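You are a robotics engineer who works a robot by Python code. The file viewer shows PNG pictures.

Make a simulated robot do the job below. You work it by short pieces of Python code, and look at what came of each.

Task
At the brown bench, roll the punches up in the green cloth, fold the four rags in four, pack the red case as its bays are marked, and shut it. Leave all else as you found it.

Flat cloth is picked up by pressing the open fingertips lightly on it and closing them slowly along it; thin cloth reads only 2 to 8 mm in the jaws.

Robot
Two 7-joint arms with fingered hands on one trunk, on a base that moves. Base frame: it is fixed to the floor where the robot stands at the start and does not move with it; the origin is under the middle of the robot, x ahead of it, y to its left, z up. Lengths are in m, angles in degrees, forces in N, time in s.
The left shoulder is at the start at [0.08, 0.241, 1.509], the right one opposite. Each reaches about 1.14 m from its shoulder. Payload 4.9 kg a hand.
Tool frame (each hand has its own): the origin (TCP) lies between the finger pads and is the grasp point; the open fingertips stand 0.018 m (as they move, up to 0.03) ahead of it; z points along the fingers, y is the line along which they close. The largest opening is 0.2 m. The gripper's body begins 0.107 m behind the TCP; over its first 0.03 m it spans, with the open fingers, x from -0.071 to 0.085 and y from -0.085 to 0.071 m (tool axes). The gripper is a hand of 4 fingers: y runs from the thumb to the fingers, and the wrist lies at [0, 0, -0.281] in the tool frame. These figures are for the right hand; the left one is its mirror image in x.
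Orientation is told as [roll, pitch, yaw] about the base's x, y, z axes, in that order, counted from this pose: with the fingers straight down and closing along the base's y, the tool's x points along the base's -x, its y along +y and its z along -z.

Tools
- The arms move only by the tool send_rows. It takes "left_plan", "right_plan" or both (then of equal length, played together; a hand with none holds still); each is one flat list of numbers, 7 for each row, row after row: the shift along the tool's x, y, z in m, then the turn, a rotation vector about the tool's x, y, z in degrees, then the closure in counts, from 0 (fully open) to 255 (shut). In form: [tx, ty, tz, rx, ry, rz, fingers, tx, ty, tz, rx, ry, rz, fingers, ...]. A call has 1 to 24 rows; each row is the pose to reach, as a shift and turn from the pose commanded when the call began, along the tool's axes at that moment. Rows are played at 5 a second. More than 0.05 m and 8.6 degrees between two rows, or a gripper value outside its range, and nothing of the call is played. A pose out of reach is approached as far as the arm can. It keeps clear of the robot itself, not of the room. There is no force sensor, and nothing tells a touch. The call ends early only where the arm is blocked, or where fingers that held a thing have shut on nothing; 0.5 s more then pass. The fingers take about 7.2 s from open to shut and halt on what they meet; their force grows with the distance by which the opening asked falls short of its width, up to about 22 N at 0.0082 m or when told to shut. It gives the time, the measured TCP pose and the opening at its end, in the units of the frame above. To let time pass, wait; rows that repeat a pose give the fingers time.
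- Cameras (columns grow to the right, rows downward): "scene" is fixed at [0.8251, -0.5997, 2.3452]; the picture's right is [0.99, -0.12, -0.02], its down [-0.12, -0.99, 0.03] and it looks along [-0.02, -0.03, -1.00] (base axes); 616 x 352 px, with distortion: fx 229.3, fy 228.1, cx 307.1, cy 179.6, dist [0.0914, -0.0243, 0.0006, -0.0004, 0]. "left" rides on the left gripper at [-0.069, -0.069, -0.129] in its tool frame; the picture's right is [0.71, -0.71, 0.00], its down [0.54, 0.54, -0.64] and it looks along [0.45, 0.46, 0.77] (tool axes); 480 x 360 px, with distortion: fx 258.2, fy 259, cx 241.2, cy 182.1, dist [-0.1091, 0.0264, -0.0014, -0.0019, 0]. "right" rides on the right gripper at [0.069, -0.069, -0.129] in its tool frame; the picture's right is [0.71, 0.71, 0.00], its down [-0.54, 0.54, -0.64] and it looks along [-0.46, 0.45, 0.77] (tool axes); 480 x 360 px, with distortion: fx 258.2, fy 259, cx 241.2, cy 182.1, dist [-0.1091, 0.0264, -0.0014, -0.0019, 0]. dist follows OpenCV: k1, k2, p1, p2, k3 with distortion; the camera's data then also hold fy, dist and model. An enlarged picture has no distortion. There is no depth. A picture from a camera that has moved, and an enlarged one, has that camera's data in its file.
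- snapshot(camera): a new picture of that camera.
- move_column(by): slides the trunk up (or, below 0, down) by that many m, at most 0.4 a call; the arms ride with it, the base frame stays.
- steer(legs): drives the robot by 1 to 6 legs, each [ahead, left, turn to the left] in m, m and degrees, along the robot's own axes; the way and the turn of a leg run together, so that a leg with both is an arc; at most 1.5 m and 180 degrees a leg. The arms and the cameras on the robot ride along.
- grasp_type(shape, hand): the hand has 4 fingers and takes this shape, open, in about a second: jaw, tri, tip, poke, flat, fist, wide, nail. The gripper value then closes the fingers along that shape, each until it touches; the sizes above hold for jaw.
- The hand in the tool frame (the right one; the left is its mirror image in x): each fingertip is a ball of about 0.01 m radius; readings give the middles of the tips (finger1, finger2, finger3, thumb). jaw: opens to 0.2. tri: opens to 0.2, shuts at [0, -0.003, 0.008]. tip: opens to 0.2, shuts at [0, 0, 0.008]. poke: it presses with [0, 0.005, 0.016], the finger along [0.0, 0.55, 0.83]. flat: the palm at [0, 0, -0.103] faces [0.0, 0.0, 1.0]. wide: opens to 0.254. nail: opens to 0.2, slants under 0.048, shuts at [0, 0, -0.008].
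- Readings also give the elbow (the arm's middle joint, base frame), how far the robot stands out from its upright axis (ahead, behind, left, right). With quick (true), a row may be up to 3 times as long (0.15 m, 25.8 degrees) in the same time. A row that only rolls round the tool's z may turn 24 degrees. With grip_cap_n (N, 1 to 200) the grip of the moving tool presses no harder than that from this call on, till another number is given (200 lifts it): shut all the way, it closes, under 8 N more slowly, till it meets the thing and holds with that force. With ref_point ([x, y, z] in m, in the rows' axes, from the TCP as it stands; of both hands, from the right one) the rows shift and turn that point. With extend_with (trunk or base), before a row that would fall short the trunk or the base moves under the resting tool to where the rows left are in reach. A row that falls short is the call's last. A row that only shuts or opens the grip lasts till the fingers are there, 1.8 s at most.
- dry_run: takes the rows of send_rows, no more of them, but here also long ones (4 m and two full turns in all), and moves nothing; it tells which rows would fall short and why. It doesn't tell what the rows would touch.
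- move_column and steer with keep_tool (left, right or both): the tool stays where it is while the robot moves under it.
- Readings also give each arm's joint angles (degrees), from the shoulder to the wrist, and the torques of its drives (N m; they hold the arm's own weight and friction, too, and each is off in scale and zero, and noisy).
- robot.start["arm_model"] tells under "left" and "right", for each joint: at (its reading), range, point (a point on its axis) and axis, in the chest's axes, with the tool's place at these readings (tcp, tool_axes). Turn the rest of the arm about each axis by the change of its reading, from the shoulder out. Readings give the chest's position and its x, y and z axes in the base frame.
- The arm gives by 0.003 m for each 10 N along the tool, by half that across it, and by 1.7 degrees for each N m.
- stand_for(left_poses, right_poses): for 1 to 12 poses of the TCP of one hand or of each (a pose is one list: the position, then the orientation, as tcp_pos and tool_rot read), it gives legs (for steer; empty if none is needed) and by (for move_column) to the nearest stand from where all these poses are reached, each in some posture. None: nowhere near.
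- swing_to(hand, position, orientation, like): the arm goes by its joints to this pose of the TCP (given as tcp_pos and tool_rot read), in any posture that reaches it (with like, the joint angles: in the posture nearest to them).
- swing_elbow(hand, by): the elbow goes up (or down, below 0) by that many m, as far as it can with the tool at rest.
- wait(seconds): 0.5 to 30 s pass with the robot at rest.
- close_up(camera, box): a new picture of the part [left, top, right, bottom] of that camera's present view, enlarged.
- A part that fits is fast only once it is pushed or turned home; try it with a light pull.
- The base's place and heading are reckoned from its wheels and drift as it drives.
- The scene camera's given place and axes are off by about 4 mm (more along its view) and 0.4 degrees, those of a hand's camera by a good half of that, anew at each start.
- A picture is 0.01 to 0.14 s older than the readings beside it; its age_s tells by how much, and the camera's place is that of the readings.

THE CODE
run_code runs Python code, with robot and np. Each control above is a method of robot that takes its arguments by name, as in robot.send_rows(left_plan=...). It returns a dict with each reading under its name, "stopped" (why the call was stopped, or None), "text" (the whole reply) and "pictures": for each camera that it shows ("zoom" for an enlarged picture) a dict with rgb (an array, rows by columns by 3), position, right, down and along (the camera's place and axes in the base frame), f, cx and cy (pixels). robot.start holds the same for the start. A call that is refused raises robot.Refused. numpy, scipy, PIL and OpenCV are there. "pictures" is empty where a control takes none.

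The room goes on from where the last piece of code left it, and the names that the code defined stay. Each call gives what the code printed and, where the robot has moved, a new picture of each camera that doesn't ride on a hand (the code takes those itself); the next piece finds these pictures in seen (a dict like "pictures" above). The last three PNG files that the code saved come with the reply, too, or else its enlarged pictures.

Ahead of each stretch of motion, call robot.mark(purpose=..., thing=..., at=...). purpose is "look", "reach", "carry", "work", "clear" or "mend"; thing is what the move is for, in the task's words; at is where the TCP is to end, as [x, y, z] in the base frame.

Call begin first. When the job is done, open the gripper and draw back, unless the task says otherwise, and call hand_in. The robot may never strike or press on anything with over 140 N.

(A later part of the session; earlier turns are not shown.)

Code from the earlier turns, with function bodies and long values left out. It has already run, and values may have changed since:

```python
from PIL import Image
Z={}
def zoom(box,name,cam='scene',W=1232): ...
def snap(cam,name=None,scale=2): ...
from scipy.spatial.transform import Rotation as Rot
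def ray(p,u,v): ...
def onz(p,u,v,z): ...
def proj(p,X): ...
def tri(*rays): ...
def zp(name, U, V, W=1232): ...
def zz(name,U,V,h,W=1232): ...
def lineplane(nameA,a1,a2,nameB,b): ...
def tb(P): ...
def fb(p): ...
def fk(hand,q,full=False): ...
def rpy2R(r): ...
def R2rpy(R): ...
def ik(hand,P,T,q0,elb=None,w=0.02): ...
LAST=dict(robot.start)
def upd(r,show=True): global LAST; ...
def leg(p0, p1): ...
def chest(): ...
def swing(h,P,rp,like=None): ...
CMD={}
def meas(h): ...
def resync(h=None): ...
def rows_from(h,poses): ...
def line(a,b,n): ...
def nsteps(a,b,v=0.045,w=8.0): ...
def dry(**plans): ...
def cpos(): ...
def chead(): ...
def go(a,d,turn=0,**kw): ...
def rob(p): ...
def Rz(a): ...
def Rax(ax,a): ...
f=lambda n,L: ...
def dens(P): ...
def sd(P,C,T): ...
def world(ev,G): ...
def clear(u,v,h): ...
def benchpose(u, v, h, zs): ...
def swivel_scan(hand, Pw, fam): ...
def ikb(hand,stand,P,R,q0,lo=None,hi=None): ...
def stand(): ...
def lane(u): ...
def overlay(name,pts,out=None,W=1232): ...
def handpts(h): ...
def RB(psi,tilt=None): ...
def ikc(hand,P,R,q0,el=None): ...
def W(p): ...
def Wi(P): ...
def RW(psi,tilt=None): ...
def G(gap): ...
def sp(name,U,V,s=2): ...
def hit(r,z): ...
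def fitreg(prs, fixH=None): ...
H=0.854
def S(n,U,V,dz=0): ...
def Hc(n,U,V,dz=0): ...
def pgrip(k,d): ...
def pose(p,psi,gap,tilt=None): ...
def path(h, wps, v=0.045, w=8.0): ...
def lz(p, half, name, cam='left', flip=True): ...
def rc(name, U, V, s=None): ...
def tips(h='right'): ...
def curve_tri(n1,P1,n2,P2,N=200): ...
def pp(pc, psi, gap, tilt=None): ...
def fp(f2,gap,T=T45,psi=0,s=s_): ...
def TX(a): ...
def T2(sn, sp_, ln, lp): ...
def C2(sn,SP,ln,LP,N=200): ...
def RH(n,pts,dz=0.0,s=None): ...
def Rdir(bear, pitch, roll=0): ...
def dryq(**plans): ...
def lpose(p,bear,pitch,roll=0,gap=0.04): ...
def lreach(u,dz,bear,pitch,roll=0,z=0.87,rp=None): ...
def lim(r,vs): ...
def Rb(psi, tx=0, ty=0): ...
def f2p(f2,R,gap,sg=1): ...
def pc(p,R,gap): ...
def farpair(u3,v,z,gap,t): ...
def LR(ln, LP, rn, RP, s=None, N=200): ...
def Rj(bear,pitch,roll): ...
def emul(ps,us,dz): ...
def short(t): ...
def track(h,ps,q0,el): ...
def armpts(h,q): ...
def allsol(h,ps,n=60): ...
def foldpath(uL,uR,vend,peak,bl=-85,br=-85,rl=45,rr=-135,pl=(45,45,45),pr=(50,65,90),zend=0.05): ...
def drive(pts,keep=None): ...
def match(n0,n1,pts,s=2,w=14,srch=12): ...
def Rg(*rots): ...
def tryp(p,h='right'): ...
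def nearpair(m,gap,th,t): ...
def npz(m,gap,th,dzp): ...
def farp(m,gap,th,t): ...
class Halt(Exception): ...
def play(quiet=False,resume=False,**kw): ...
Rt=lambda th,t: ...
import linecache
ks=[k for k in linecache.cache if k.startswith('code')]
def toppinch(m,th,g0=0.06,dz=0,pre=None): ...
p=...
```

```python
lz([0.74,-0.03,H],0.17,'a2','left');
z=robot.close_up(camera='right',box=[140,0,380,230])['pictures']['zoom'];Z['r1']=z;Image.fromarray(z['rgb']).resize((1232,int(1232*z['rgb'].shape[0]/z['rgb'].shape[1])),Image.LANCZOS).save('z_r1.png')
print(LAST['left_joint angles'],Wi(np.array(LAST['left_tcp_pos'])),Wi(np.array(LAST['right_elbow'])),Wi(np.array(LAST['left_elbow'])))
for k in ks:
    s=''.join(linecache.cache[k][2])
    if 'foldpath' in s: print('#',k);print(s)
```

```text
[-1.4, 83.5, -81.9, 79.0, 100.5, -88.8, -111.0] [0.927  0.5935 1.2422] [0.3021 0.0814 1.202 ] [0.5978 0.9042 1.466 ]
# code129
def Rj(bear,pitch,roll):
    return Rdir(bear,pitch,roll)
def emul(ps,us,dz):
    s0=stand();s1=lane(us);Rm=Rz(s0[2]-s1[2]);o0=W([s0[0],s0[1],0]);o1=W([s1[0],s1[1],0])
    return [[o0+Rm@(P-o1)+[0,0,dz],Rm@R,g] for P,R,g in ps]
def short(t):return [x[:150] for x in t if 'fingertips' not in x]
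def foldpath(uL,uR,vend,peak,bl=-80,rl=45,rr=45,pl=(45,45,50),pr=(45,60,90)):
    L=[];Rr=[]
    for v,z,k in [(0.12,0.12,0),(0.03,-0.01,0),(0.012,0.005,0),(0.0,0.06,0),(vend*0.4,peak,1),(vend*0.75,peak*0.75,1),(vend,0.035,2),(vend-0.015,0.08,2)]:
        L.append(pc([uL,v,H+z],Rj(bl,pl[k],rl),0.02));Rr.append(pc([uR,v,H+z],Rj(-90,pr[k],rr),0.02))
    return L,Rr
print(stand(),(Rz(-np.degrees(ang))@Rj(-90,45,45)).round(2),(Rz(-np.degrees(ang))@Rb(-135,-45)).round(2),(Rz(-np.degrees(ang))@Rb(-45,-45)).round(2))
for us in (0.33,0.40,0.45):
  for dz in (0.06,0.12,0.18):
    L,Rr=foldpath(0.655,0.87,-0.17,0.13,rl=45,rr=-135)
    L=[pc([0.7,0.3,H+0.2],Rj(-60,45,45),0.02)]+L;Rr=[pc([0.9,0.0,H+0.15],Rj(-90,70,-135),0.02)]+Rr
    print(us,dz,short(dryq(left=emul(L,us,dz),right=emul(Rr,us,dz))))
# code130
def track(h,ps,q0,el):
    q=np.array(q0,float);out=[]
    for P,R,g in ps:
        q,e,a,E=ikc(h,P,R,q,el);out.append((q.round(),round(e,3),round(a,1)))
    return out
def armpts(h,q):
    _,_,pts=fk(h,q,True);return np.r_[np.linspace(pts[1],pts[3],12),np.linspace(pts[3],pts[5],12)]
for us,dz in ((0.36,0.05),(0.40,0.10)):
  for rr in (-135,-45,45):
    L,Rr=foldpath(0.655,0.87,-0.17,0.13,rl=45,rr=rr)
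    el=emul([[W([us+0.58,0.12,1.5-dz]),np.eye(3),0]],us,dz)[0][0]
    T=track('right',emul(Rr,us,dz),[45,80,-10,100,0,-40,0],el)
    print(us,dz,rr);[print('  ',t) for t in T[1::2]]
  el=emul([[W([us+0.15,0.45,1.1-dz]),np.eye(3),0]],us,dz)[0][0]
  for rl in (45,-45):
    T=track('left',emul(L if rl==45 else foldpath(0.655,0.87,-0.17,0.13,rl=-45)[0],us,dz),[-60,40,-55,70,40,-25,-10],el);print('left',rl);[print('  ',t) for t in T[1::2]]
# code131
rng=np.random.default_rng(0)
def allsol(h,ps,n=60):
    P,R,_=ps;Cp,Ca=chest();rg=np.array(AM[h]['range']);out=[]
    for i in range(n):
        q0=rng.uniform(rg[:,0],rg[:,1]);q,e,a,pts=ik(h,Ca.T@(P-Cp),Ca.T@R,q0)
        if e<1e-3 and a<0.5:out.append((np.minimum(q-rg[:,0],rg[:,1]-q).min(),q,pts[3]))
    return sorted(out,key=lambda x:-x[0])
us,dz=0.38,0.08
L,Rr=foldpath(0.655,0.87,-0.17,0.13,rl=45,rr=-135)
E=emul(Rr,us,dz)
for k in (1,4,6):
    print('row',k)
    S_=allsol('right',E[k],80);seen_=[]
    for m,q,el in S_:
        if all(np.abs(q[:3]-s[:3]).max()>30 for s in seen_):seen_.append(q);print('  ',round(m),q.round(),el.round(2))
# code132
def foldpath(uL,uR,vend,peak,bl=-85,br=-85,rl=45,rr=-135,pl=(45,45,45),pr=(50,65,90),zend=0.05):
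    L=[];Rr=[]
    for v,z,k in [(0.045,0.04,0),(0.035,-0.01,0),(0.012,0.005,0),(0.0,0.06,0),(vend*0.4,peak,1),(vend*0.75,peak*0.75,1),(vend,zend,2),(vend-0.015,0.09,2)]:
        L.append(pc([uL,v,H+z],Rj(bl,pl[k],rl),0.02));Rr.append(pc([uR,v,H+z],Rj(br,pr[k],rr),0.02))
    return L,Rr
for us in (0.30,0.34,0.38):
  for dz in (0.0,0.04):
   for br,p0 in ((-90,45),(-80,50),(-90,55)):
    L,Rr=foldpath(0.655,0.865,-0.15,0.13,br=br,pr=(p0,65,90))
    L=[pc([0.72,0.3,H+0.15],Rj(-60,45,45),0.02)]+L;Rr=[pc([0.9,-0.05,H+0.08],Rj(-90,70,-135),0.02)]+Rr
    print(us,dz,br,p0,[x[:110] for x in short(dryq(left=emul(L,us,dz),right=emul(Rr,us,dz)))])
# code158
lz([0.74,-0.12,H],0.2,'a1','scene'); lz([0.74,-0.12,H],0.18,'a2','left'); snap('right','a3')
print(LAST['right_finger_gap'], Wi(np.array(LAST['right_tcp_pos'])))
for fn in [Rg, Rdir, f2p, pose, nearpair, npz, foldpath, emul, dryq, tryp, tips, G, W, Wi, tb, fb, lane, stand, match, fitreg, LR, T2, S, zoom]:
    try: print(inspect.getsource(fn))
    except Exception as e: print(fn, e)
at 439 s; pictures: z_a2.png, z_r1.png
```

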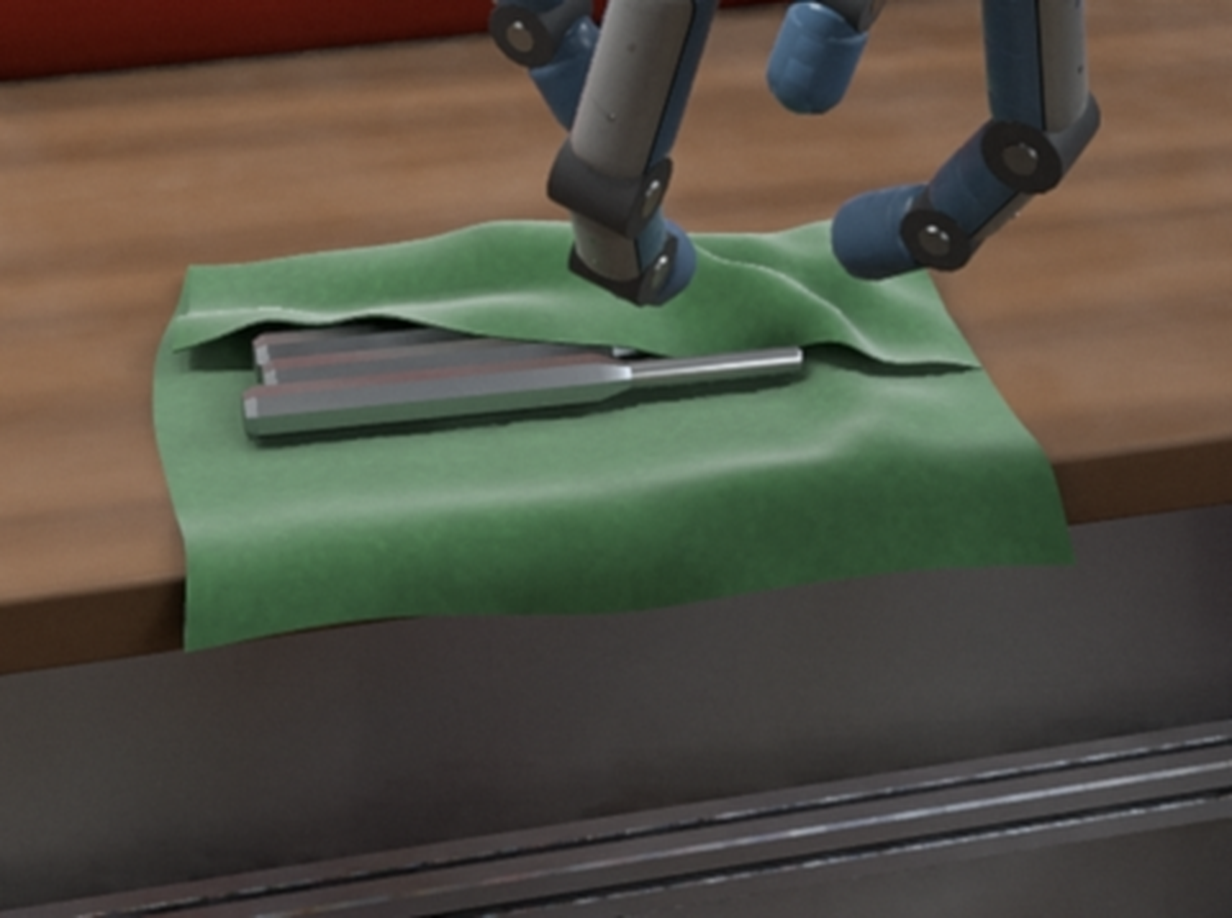

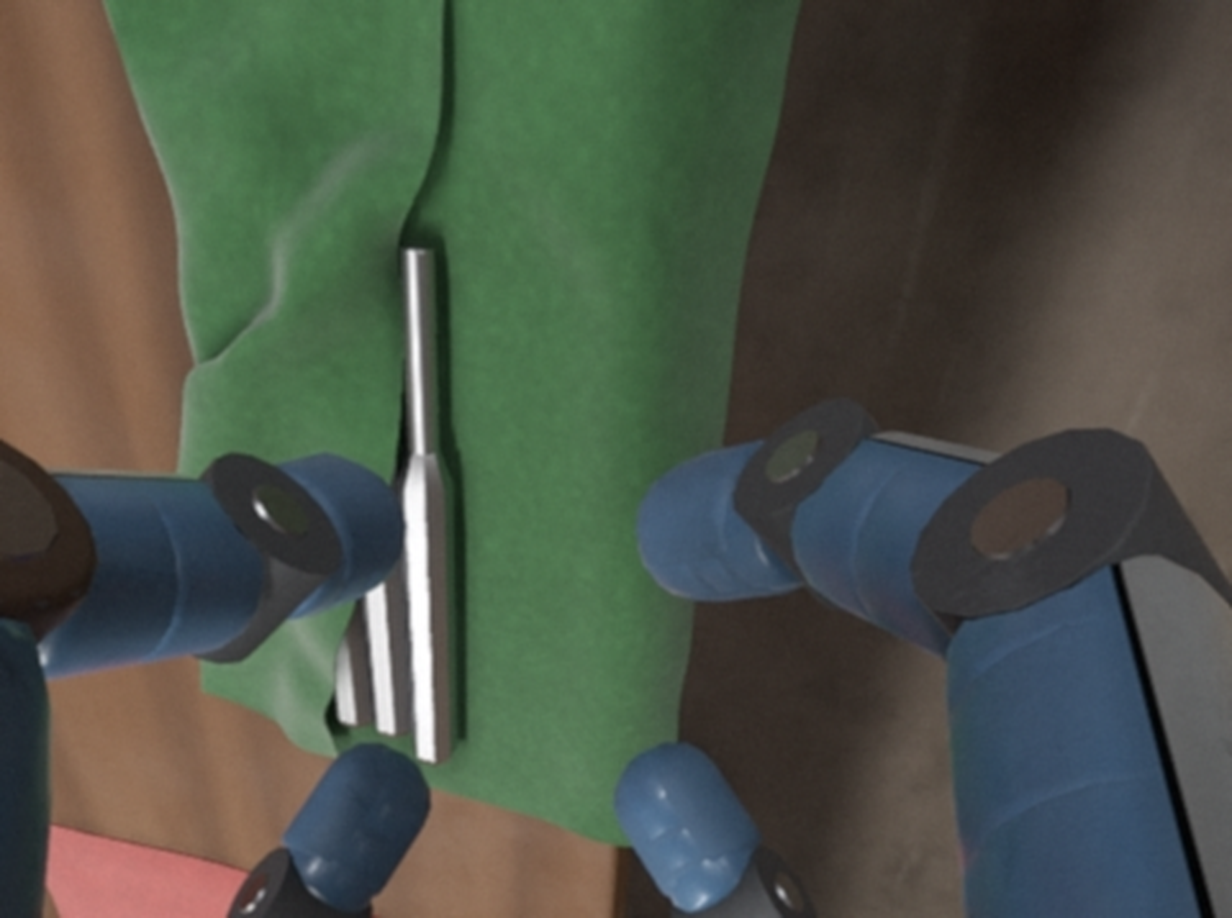

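```python
ed=[(186,652),(330,625),(420,617),(600,613),(700,605),(800,583),(900,568),(1074,562)]
LR('a2',ed,'r1',[(798,5),(775,140),(740,290),(725,430),(692,630),(680,740)])
print(Wi(zz('a2',186,652,H-0.012)),Wi(zz('a2',1074,562,H-0.02)),Wi(zz('a2',1074,562,H-0.03)),Wi(zz('a2',1052,463,H)),Wi(zz('a2',186,575,H)),Wi(zz('a2',1200,442,H)),Wi(zz('a2',10,603,H)))
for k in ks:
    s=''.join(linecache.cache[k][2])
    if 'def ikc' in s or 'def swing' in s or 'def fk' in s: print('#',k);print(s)
```

```text
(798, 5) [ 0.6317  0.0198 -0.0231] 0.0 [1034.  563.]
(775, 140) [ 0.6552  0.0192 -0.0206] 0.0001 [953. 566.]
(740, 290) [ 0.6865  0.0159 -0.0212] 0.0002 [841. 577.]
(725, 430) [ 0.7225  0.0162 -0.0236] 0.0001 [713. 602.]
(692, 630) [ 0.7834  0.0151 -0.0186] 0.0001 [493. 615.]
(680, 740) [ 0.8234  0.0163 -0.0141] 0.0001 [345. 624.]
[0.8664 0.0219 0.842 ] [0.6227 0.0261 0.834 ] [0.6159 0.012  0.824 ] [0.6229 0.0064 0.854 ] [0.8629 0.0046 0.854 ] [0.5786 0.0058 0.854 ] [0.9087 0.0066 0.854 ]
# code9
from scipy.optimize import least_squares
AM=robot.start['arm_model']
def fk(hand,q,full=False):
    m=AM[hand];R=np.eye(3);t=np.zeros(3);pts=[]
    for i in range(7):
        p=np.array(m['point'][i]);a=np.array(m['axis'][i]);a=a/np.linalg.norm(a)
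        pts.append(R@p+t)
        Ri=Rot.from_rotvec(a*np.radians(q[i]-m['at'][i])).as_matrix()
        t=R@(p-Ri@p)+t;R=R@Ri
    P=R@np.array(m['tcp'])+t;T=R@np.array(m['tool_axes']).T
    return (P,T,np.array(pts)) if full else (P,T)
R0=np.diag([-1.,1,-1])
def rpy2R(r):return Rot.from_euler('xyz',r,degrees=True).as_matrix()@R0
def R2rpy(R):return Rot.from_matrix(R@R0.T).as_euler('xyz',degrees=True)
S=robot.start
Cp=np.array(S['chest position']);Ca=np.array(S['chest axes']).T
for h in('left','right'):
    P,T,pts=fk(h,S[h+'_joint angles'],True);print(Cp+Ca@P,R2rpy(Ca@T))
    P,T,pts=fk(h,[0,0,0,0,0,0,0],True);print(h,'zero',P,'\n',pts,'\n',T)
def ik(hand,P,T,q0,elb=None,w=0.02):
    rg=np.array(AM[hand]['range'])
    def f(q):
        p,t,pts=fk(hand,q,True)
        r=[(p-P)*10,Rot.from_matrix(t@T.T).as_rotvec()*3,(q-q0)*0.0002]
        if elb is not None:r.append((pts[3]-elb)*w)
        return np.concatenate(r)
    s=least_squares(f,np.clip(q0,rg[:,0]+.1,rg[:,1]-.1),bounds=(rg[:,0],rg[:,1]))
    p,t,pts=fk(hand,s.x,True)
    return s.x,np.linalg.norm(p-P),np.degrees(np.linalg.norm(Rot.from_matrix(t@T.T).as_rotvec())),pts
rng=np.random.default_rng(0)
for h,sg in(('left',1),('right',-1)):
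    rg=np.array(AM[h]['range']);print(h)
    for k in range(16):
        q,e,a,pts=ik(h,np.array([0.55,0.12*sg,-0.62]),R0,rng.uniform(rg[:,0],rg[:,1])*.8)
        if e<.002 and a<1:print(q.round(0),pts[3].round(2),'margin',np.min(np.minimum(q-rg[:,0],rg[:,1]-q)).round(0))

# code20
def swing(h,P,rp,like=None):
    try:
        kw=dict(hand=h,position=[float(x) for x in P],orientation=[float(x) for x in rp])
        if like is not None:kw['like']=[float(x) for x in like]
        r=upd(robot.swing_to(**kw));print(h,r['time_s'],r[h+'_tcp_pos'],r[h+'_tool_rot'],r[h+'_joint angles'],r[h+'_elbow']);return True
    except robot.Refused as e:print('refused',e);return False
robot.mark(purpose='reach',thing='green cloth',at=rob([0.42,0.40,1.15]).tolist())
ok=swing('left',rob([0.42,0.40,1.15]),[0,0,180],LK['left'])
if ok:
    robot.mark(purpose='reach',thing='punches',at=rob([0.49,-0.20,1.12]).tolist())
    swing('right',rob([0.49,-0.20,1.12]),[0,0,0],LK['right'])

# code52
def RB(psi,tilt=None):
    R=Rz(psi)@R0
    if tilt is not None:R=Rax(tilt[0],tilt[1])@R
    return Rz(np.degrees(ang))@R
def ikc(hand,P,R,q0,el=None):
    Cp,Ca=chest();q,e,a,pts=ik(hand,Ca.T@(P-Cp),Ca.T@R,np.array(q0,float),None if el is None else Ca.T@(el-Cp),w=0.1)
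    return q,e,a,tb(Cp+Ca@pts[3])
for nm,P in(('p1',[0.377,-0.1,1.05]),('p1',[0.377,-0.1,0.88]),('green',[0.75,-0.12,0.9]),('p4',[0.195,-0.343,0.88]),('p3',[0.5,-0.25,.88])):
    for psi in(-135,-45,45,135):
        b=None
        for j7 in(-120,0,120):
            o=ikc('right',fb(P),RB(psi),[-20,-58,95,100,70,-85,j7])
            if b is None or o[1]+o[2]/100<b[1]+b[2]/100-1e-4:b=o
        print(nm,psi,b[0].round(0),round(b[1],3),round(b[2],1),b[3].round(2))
at 439 s; pictures: none, as the robot has not moved
```

```python
def low(m,gap,bear,pitch,roll):
    # jaw rolled 45 deg: m = middle of the two lower tips (bench frame)
    a=(gap/2+0.0095)/np.sqrt(2);b=np.radians(bear);p=np.radians(pitch)
    up=np.array([np.cos(b)*np.sin(p),np.sin(b)*np.sin(p),np.cos(p)])
    return pc(np.array(m)+a*up,Rj(bear,pitch,roll),gap)
def rotang(A,B):return np.degrees(Rot.from_matrix(A.T@B).magnitude())
print([round(rotang(CMD['right'][1],Rj(-90,50,r))) for r in(-135,-45,45,135)],[round(rotang(CMD['left'][1],Rj(-90,40,r))) for r in(-135,-45,45,135)])
def scoopfold(bl,pl,br,pr,rl=45,rr=-135,vend=-0.15):
    L=[pc([0.72,0.3,H+0.15],Rj(-60,45,rl),0.09),low([0.652,0.08,H-0.02],0.085,bl,pl,rl),low([0.652,0.015,H-0.038],0.085,bl,pl,rl),low([0.64,0.014,H+0.008],0.0,bl,pl,rl),pc([0.64,-0.085,H+0.095],Rj(bl,45,rl),0),pc([0.64,vend,H+0.055],Rj(bl,45,rl),0),pc([0.64,vend-0.02,H+0.08],Rj(bl,45,rl),0.04)]
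    R=[pc([0.85,0.02,H+0.1],Rj(br,65,rr),0.09),low([0.83,0.06,H-0.02],0.095,br,pr,rr),low([0.83,0.015,H-0.034],0.095,br,pr,rr),low([0.845,0.014,H+0.008],0.0,br,pr,rr),pc([0.845,-0.085,H+0.095],Rj(br,65,rr),0),pc([0.845,vend,H+0.045],Rj(br,85,rr),0),pc([0.845,vend-0.02,H+0.08],Rj(br,90,rr),0.04)]
    return L,R
for bl,pl,br,pr in((-85,45,-80,50),(-90,35,-90,45),(-85,35,-85,45),(-85,35,-90,50),(-85,35,-80,50),(-80,35,-90,55),(-90,40,-90,55)):
    L,R=scoopfold(bl,pl,br,pr);print(bl,pl,br,pr,short(dryq(left=L,right=R)))
```

```text
[20, 92, 180, 92] [168, 105, 33, 83]
-85 45 -80 50 ['every row is in reach']
-90 35 -90 45 ['left hand would fall short: row 5 (row 5: the arm would meet the other arm; short by 0.033 m and 3.0 degrees; the last pose is in reach with the trunk']
-85 35 -85 45 ['every row is in reach']
-85 35 -90 50 ['left hand would fall short: row 5, 6 (row 5: the arm would meet the other arm; short by 0.033 m and 3.0 degrees; the last pose is in reach with the tr']
-85 35 -80 50 ['every row is in reach']
-80 35 -90 55 ['left hand would fall short: row 5, 6 (row 5: the arm would meet the other arm; short by 0.033 m and 3.0 degrees; the last pose is in reach with the tr']
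-90 40 -90 55 ['left hand would fall short: row 5 (row 5: the arm would meet the other arm; short by 0.035 m and 1.0 degrees; the last pose is in reach with the trunk']
at 439 s; pictures: scene
```

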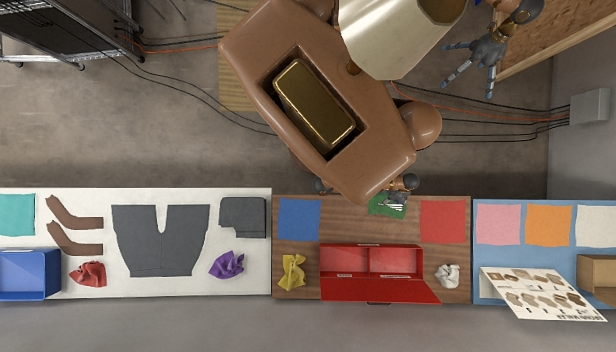

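```python
for rr in (-45,-135):
  for bl,pl,br,pr in((-90,35,-90,45),(-85,35,-85,45),(-85,35,-90,50),(-80,35,-95,50),(-85,35,-80,45)):
    L,R=scoopfold(bl,pl,br,pr,rr=rr,vend=-0.16)
    Lf=[];Rf=[]
    for i in range(len(L)):
        a,b=(CMD['left'],CMD['right']) if i==0 else (L[i-1],R[i-1]);Lf+=line(a,L[i],3);Rf+=line(b,R[i],3)
    print(rr,bl,pl,br,pr,short(dryq(left=Lf,right=Rf)))
```

```text
-45 -90 35 -90 45 ['left hand would fall short: row 4, 5, 7, 8, 9, 10, 11, 12 (row 4: the arm would meet the other arm; short by 0.025 m and 3.0 degrees; the last pose is']
-45 -85 35 -85 45 ['left hand would fall short: row 6, 7, 8, 9, 10, 11, 12 (row 6: the arm would meet the other arm; short by 0.024 m and 2.0 degrees; the last pose is in']
-45 -85 35 -90 50 ['left hand would fall short: row 4, 5, 11, 12 (row 4: the arm would meet the other arm; short by 0.034 m and 3.0 degrees; the last pose is in reach wit']
-45 -80 35 -95 50 ['left hand would fall short: row 4, 9, 10, 11, 12 (row 4: the arm would meet the other arm; short by 0.073 m and 6.0 degrees; the last pose is in reach']
-45 -85 35 -80 45 ['left hand would fall short: row 7, 8, 9, 10, 11, 12, 13, 14, 15, 16 (row 7: the arm would meet the other arm; short by 0.014 m and 0.0 degrees; the la']
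-135 -90 35 -90 45 ['left hand would fall short: row 15 (row 15: the arm would meet the other arm; short by 0.033 m and 3.0 degrees; the last pose is in reach with the tru']
-135 -85 35 -85 45 ['every row is in reach']
-135 -85 35 -90 50 ['left hand would fall short: row 15, 16 (row 15: the arm would meet the other arm; short by 0.033 m and 3.0 degrees; the last pose is in reach with the']
-135 -80 35 -95 50 ['left hand would fall short: row 14, 15, 16, 17, 18, 19, 20, 21 (row 14: the arm would meet the other arm; short by 0.013 m and 1.0 degrees; the last p']
-135 -85 35 -80 45 ['every row is in reach']
at 439 s; pictures: scene
```

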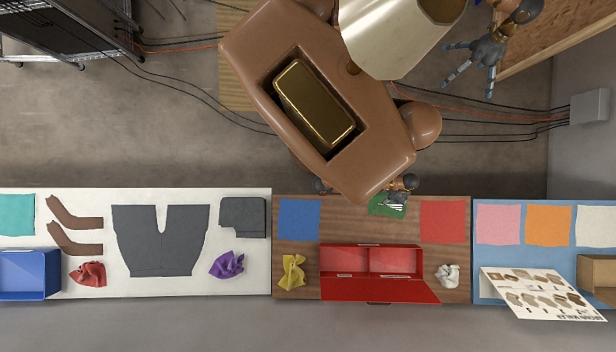

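```python
robot.mark(purpose='reach',thing='green cloth: the two near corners',at=list(W([0.652,0.04,H])))
upd(robot.grasp_type(shape='jaw',hand='left'));resync()
def both(L,R,v=0.045,w=8.0):
    # lists of equal length of pose or (pose,n); segments are synchronised
    a,b=CMD['left'],CMD['right'];Lo=[];Ro=[]
    for l,r in zip(L,R):
        n=0
        if isinstance(l,tuple):l,n1=l;n=max(n,n1)
        if isinstance(r,tuple):r,n1=r;n=max(n,n1)
        n=max(n,nsteps(a,l,v,w),nsteps(b,r,v,w));Lo+=line(a,l,n);Ro+=line(b,r,n);a,b=l,r
    return Lo,Ro
def try2(L,R):
    k=int(np.ceil(len(L)/24));idx=list(range(len(L)-1,-1,-k))[::-1]
    t=dryq(left=[L[i] for i in idx],right=[R[i] for i in idx]);ok='every row' in t[0]
    if not ok:print(idx,[x[:400] for x in t if 'fingertips' not in x])
    return ok
L,R=both([pc([0.72,0.3,H+0.15],Rj(-60,45,45),0.11),(low([0.652,0.06,H-0.033],0.08,-85,35,45),9)],[pc([0.83,0.04,H+0.08],Rj(-83,55,-135),0.09),low([0.83,0.055,H-0.030],0.095,-83,45,-135)])
if try2(L,R):play(left=L,right=R)
snap('left','l1');snap('right','r1');lz([0.74,-0.03,H],0.25,'a1','scene');
```

```text
left t 444.6 tcp [0.6525 0.0475 0.8545] err [-0.5  1.1  0.2] gap 0.0792 q [-33.9, 43.2, -102.1, 75.1, 59.1, -16.4, -61.4]
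right t 444.6 tcp [0.8329 0.0319 0.8583] err [ 0.1 -0.5  0.1] gap 0.0945 q [-12.2, -37.7, 33.5, 117.0, -23.4, -98.4, -28.5]
at 445 s; pictures: scene, s_l1.png, s_r1.png, z_a1.png
```

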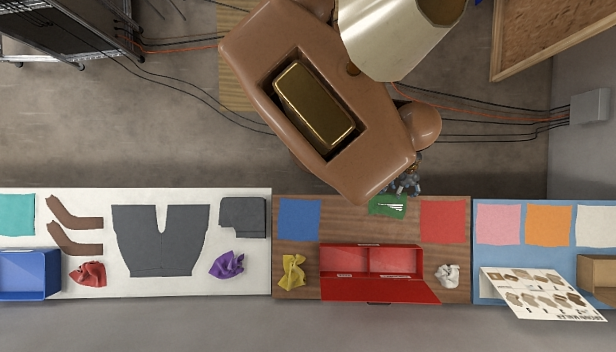

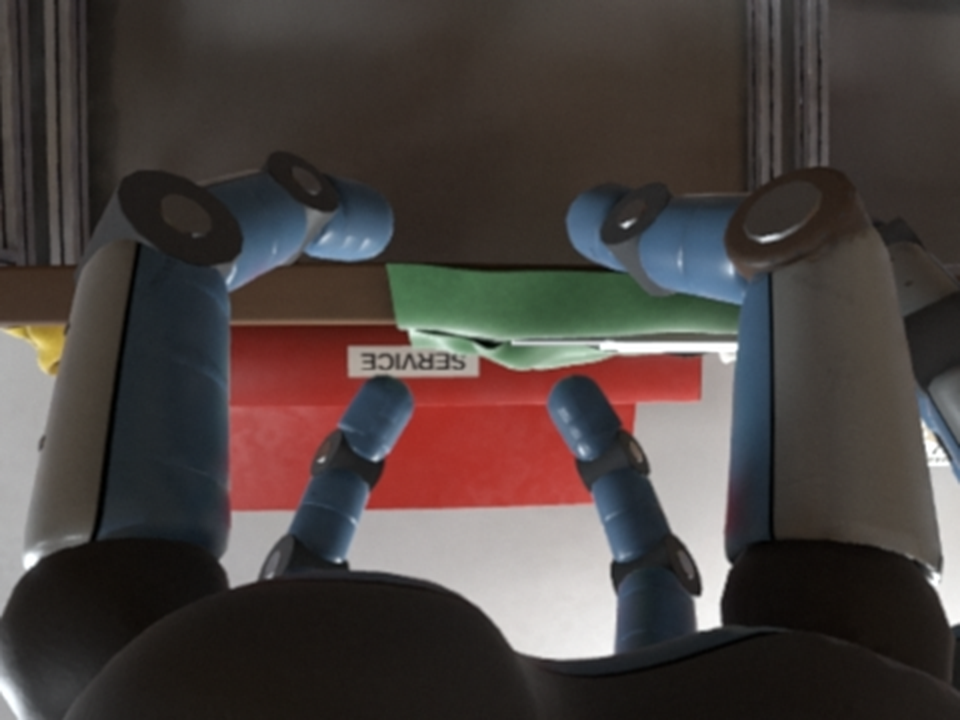

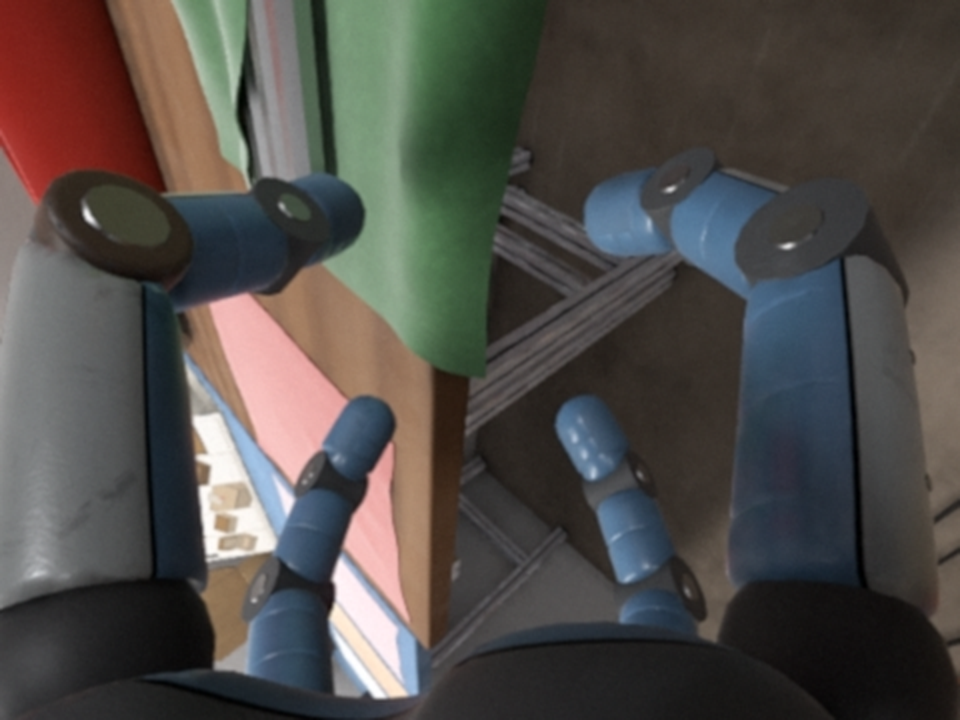

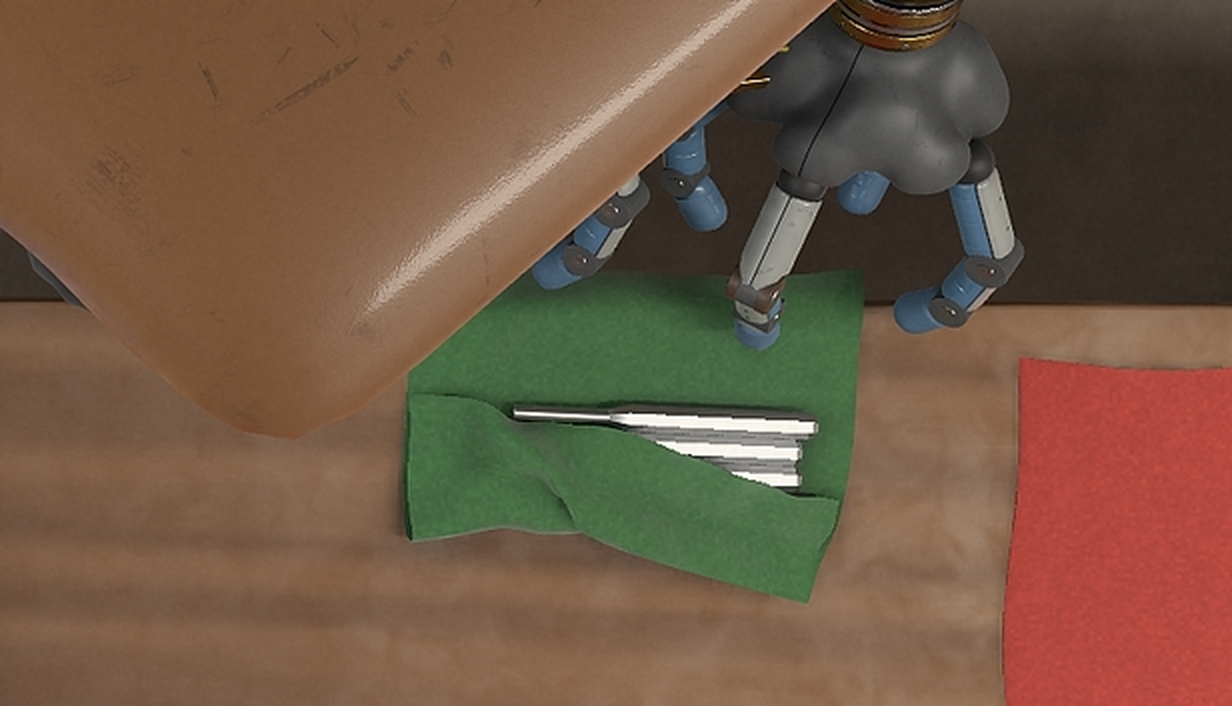

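```python
def onv(r,v):
    o,d=r;a=Wi(o);b=Wi(o+d);return a+(b-a)*(v-a[1])/(b[1]-a[1])-[0,0,H]
for q,v in(((388,264),0.02),((540,271),0.017),((300,266),0.005),((300,325),0.005),((398,326),0.005)):print(q,onv(sp('l1',*q,2),v).round(4))
X,e=tri(sp('l1',388,264,2),zp('a2',1074,562));print(Wi(X)-[0,0,H],e)
X,e=tri(rc('r1',485,376,2),zp('a2',186,652));print(Wi(X)-[0,0,H],e)
X,e=tri(sp('l1',398,326,2),zp('a2',1052,463));print(Wi(X)-[0,0,H],e)
def tipw(h):
    P=np.array(LAST[h+'_tcp_pos']);R=rpy2R(LAST[h+'_tool_rot']);return np.array([Wi(P+R@t)-[0,0,H] for t in LAST[h+'_fingertips']]).round(4)
print(tipw('left'),tipw('right'))
```

```text
(388, 264) [ 0.6206  0.02   -0.025 ]
(540, 271) [ 0.6765  0.017  -0.0232]
(300, 266) [ 0.5853  0.005  -0.0258]
(300, 325) [ 0.5848  0.005  -0.0031]
(398, 326) [ 0.6228  0.005  -0.0026]
[ 0.6201  0.0199 -0.0247] [0.0005090304391835325, 0.000509030439183335]
[ 0.8662  0.0211 -0.0126] [7.569967050545488e-05, 7.569967050534852e-05]
[ 0.6221  0.0035 -0.0023] [0.0006335286774531635, 0.0006335286774528011]
[[ 0.6154  0.0581 -0.0332]
 [ 0.6195  0.0175  0.0253]
 [ 0.6891  0.0243  0.0241]
 [ 0.6859  0.0641 -0.0325]] [[ 0.7902  0.0488 -0.029 ]
 [ 0.8697  0.0587 -0.0304]
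 [ 0.8771  0.0032  0.0275]
 [ 0.7974 -0.0069  0.0273]]
at 445 s; pictures: none, as the robot has not moved
```

```python
lL=lambda u,v,z,g,b=-90,p=35:low([u,v,H+z],g,b,p,45)
lR=lambda u,v,z,g,b=-90,p=45:low([u,v,H+z],g,b,p,-135)
L,R=both([(lL(0.654,0.035,-0.039,0.08),2),(lL(0.654,0.010,-0.039,0.08),2),(lL(0.654,0.0135,-0.028,0.08),2),(lL(0.650,0.0148,-0.004,0.058),5)],
         [lR(0.826,0.035,-0.034,0.095),lR(0.826,0.013,-0.034,0.095),lR(0.827,0.0148,-0.024,0.092),lR(0.834,0.0148,-0.002,0.066)])
if try2(L,R):play(left=L,right=R,resume=True,grip_cap_n=20)
snap('left','l1');snap('right','r1');lz([0.74,-0.03,H],0.2,'a1','scene');print(tipw('left'),tipw('right'))
```

```text
left t 447.4 tcp [0.6496 0.0063 0.8766] err [-0.4  0.6 -0.3] gap 0.0474 q [-42.8, 52.4, -106.2, 71.0, 79.0, -11.8, -70.2]
right t 447.4 tcp [ 0.8342 -0.0017  0.8793] err [ 0.1 -0.9  0.4] gap 0.0645 q [-11.0, -35.4, 39.9, 117.2, -21.7, -101.9, -31.1]
[[ 0.6329  0.0132  0.0075]
 [ 0.6328 -0.0053  0.0341]
 [ 0.6659 -0.0049  0.034 ]
 [ 0.6681  0.0126  0.0034]] [[ 0.8071  0.0118  0.0009]
 [ 0.86    0.0128  0.0028]
 [ 0.8622 -0.0268  0.0394]
 [ 0.8054 -0.0277  0.0404]]
at 448 s; pictures: scene, s_l1.png, s_r1.png, z_a1.png
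```

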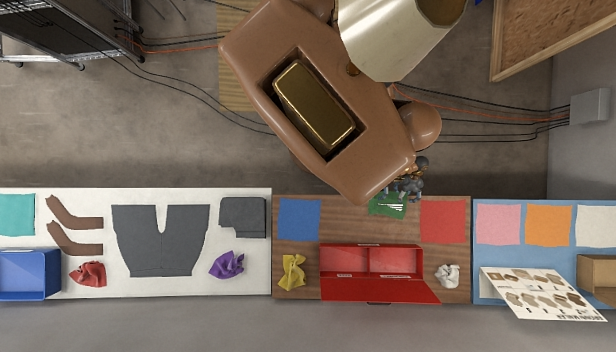

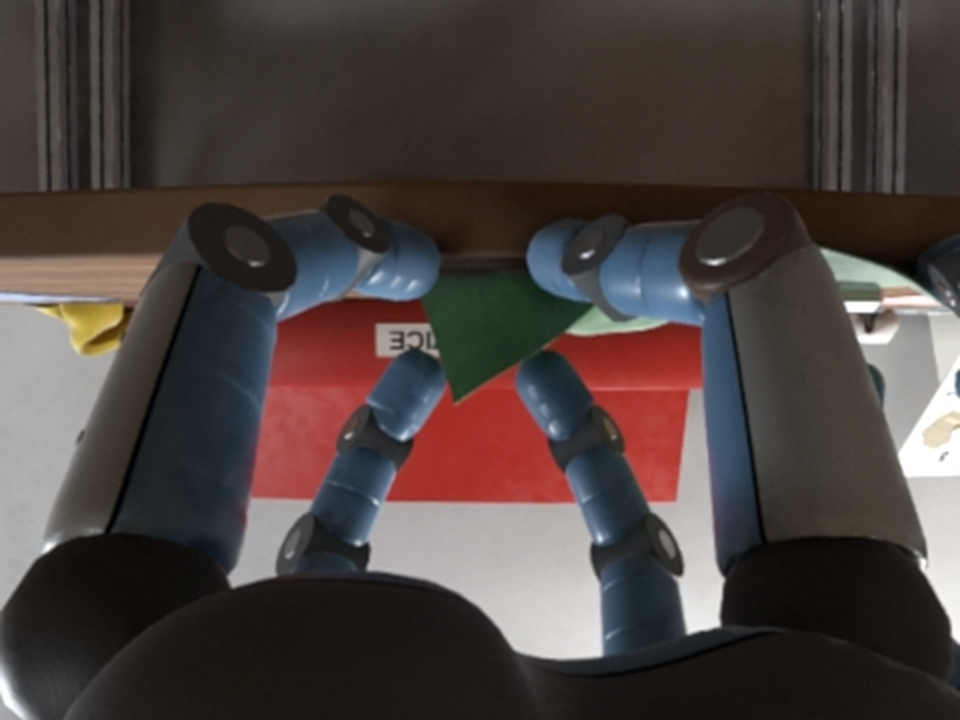

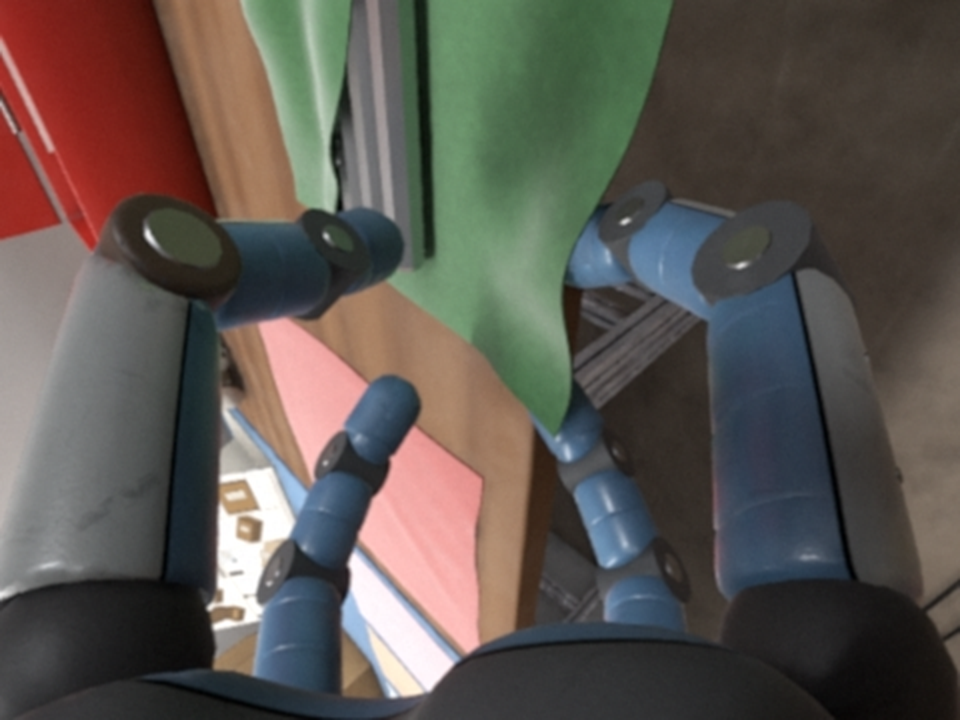

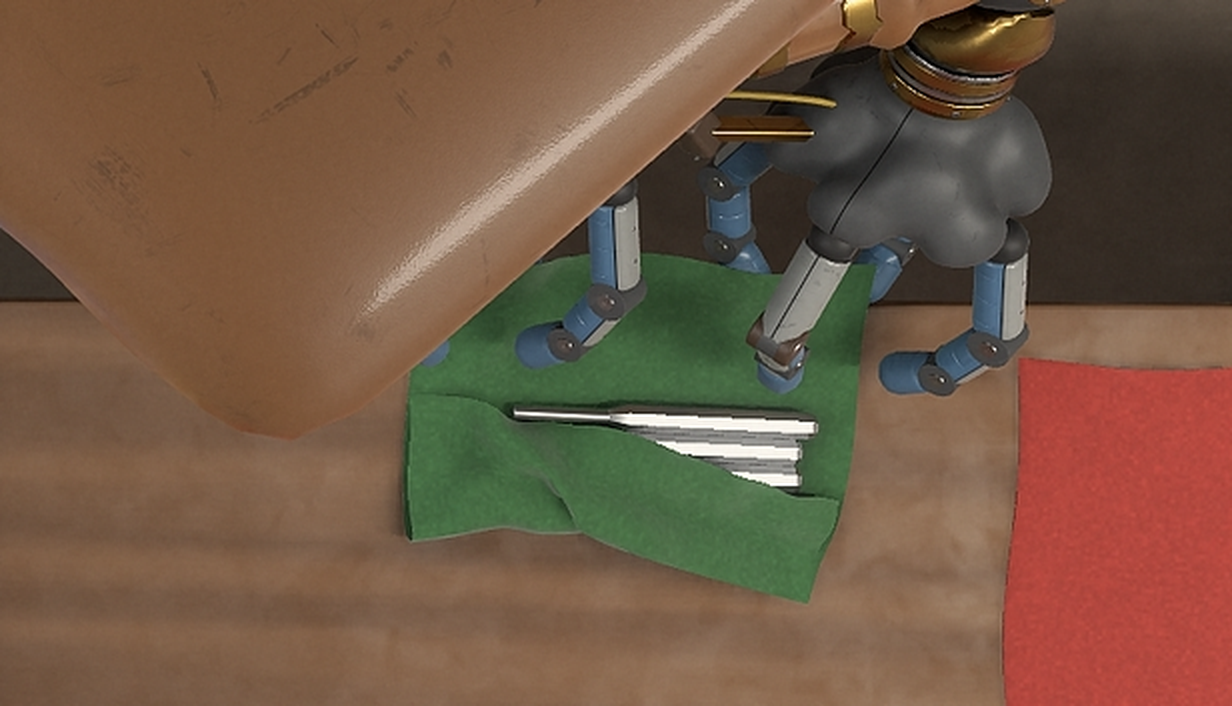

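```python
L,R=both([(lL(0.651,0.012,0.009,0.035),5),(lL(0.651,0.008,0.0125,0.0,-88,38),8)],
         [lR(0.841,0.012,0.009,0.04),lR(0.846,0.005,0.0125,0.0,-88,47)])
if try2(L,R):play(left=L,right=R,resume=True,grip_cap_n=20)
snap('left','l1');snap('right','r1');lz([0.74,-0.03,H],0.2,'a1','scene');print(tipw('left'),tipw('right'))
```

```text
left t 451.1 tcp [0.6506 0.0107 0.8765] err [-0.3  0.6 -0.2] gap 0.0231 q [-41.3, 49.1, -101.5, 73.5, 60.8, -18.9, -56.3]
right t 451.1 tcp [0.8465 0.0049 0.8767] err [ 0.5 -0.7 -0.2] gap 0.0 q [-12.3, -35.3, 41.1, 117.3, -19.6, -100.7, -32.1]
[[0.6455 0.0142 0.0163]
 [0.643  0.0028 0.027 ]
 [0.6583 0.0053 0.0275]
 [0.6604 0.0142 0.0119]] [[ 0.8352  0.0071  0.0075]
 [ 0.8529  0.0031  0.0087]
 [ 0.8555 -0.0093  0.0221]
 [ 0.8394 -0.0079  0.0202]]
at 452 s; pictures: scene, s_l1.png, s_r1.png, z_a1.png
```

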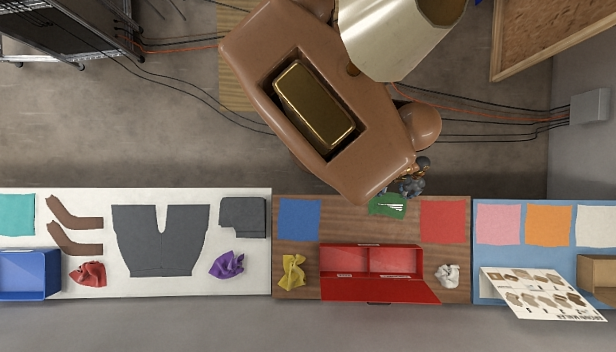

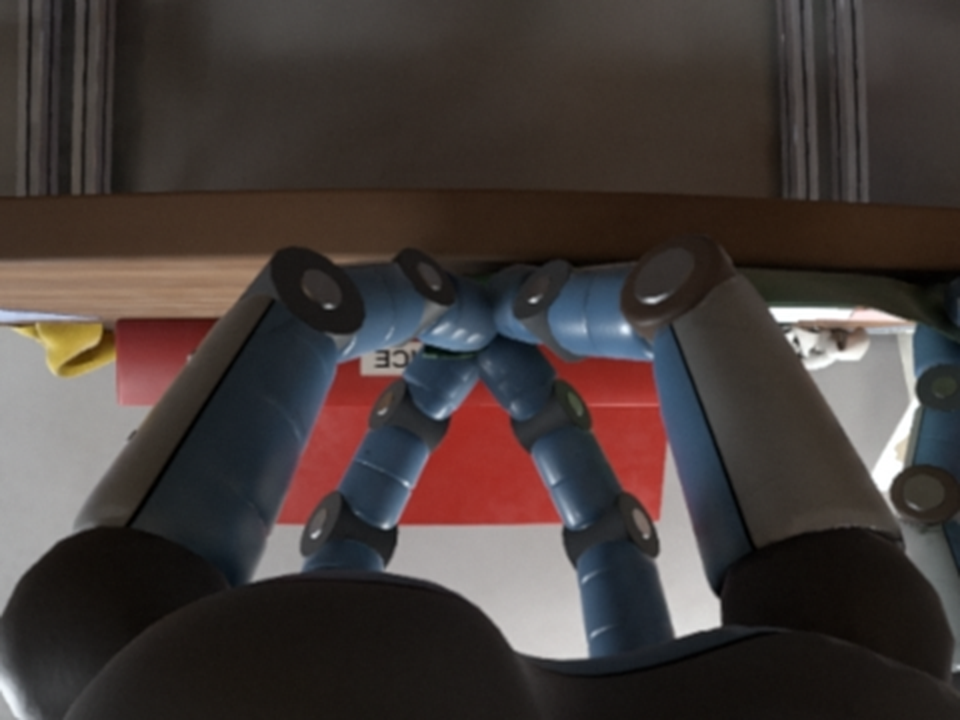

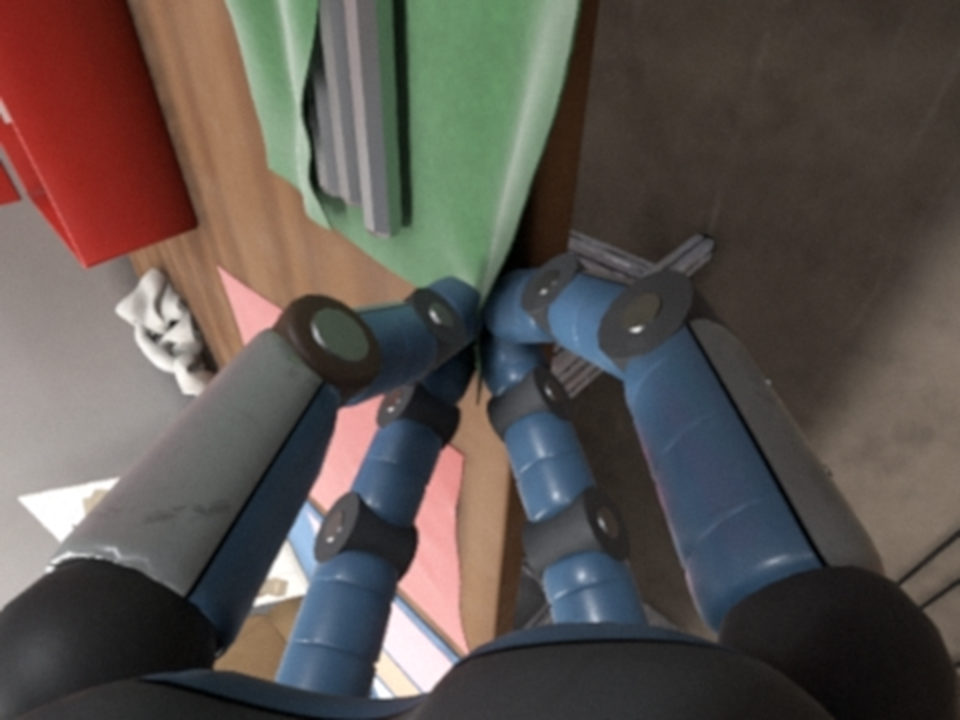

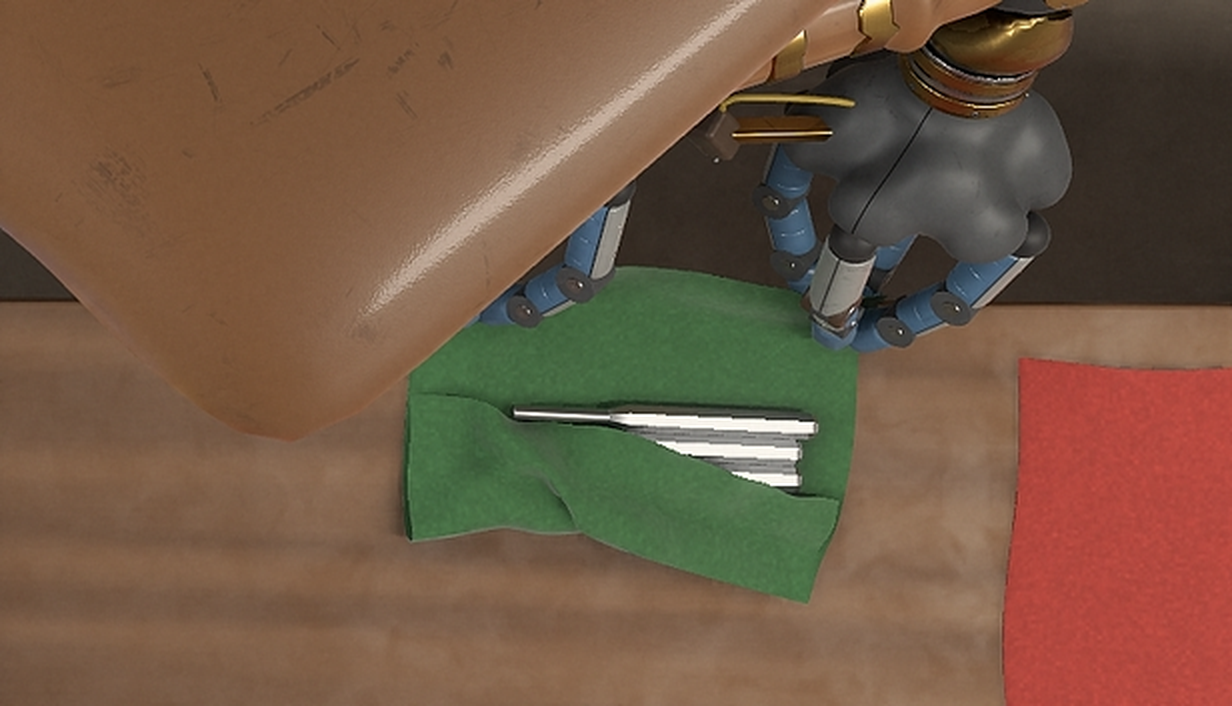

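```python
pL=lambda u,v,z,g=0,b=-85,p=45:pc([u,v,H+z],Rj(b,p,45),g)
pR=lambda u,v,z,g=0,b=-83,p=60:pc([u,v,H+z],Rj(b,p,-135),g)
robot.mark(purpose='work',thing='green cloth: roll the near flap over the punches',at=list(W([0.85,-0.155,H+0.05])))
L,R=both([(pL(0.645,-0.008,0.045,p=41),2),(pL(0.638,-0.04,0.07),3),(pL(0.636,-0.065,0.082),3)],
         [pR(0.848,-0.014,0.043,p=52),pR(0.851,-0.044,0.064,p=58),pR(0.852,-0.07,0.076,p=63)])
if try2(L,R):play(left=L,right=R)
snap('left','l1');snap('right','r1');lz([0.74,-0.06,H],0.2,'a1','scene');
```

```text
[0, 1, 2, 3, 4, 5, 6, 7] ['left hand would fall short: row 4, 5, 6, 7, 8 (row 4: the arm would meet the other arm; short by 0.013 m and 1.0 degrees; the last pose is in reach with the trunk moved by -0.2 m; with extend_with the robot looks for a place from which the rows are in reach)']
at 452 s; pictures: scene, s_l1.png, s_r1.png, z_a1.png
```

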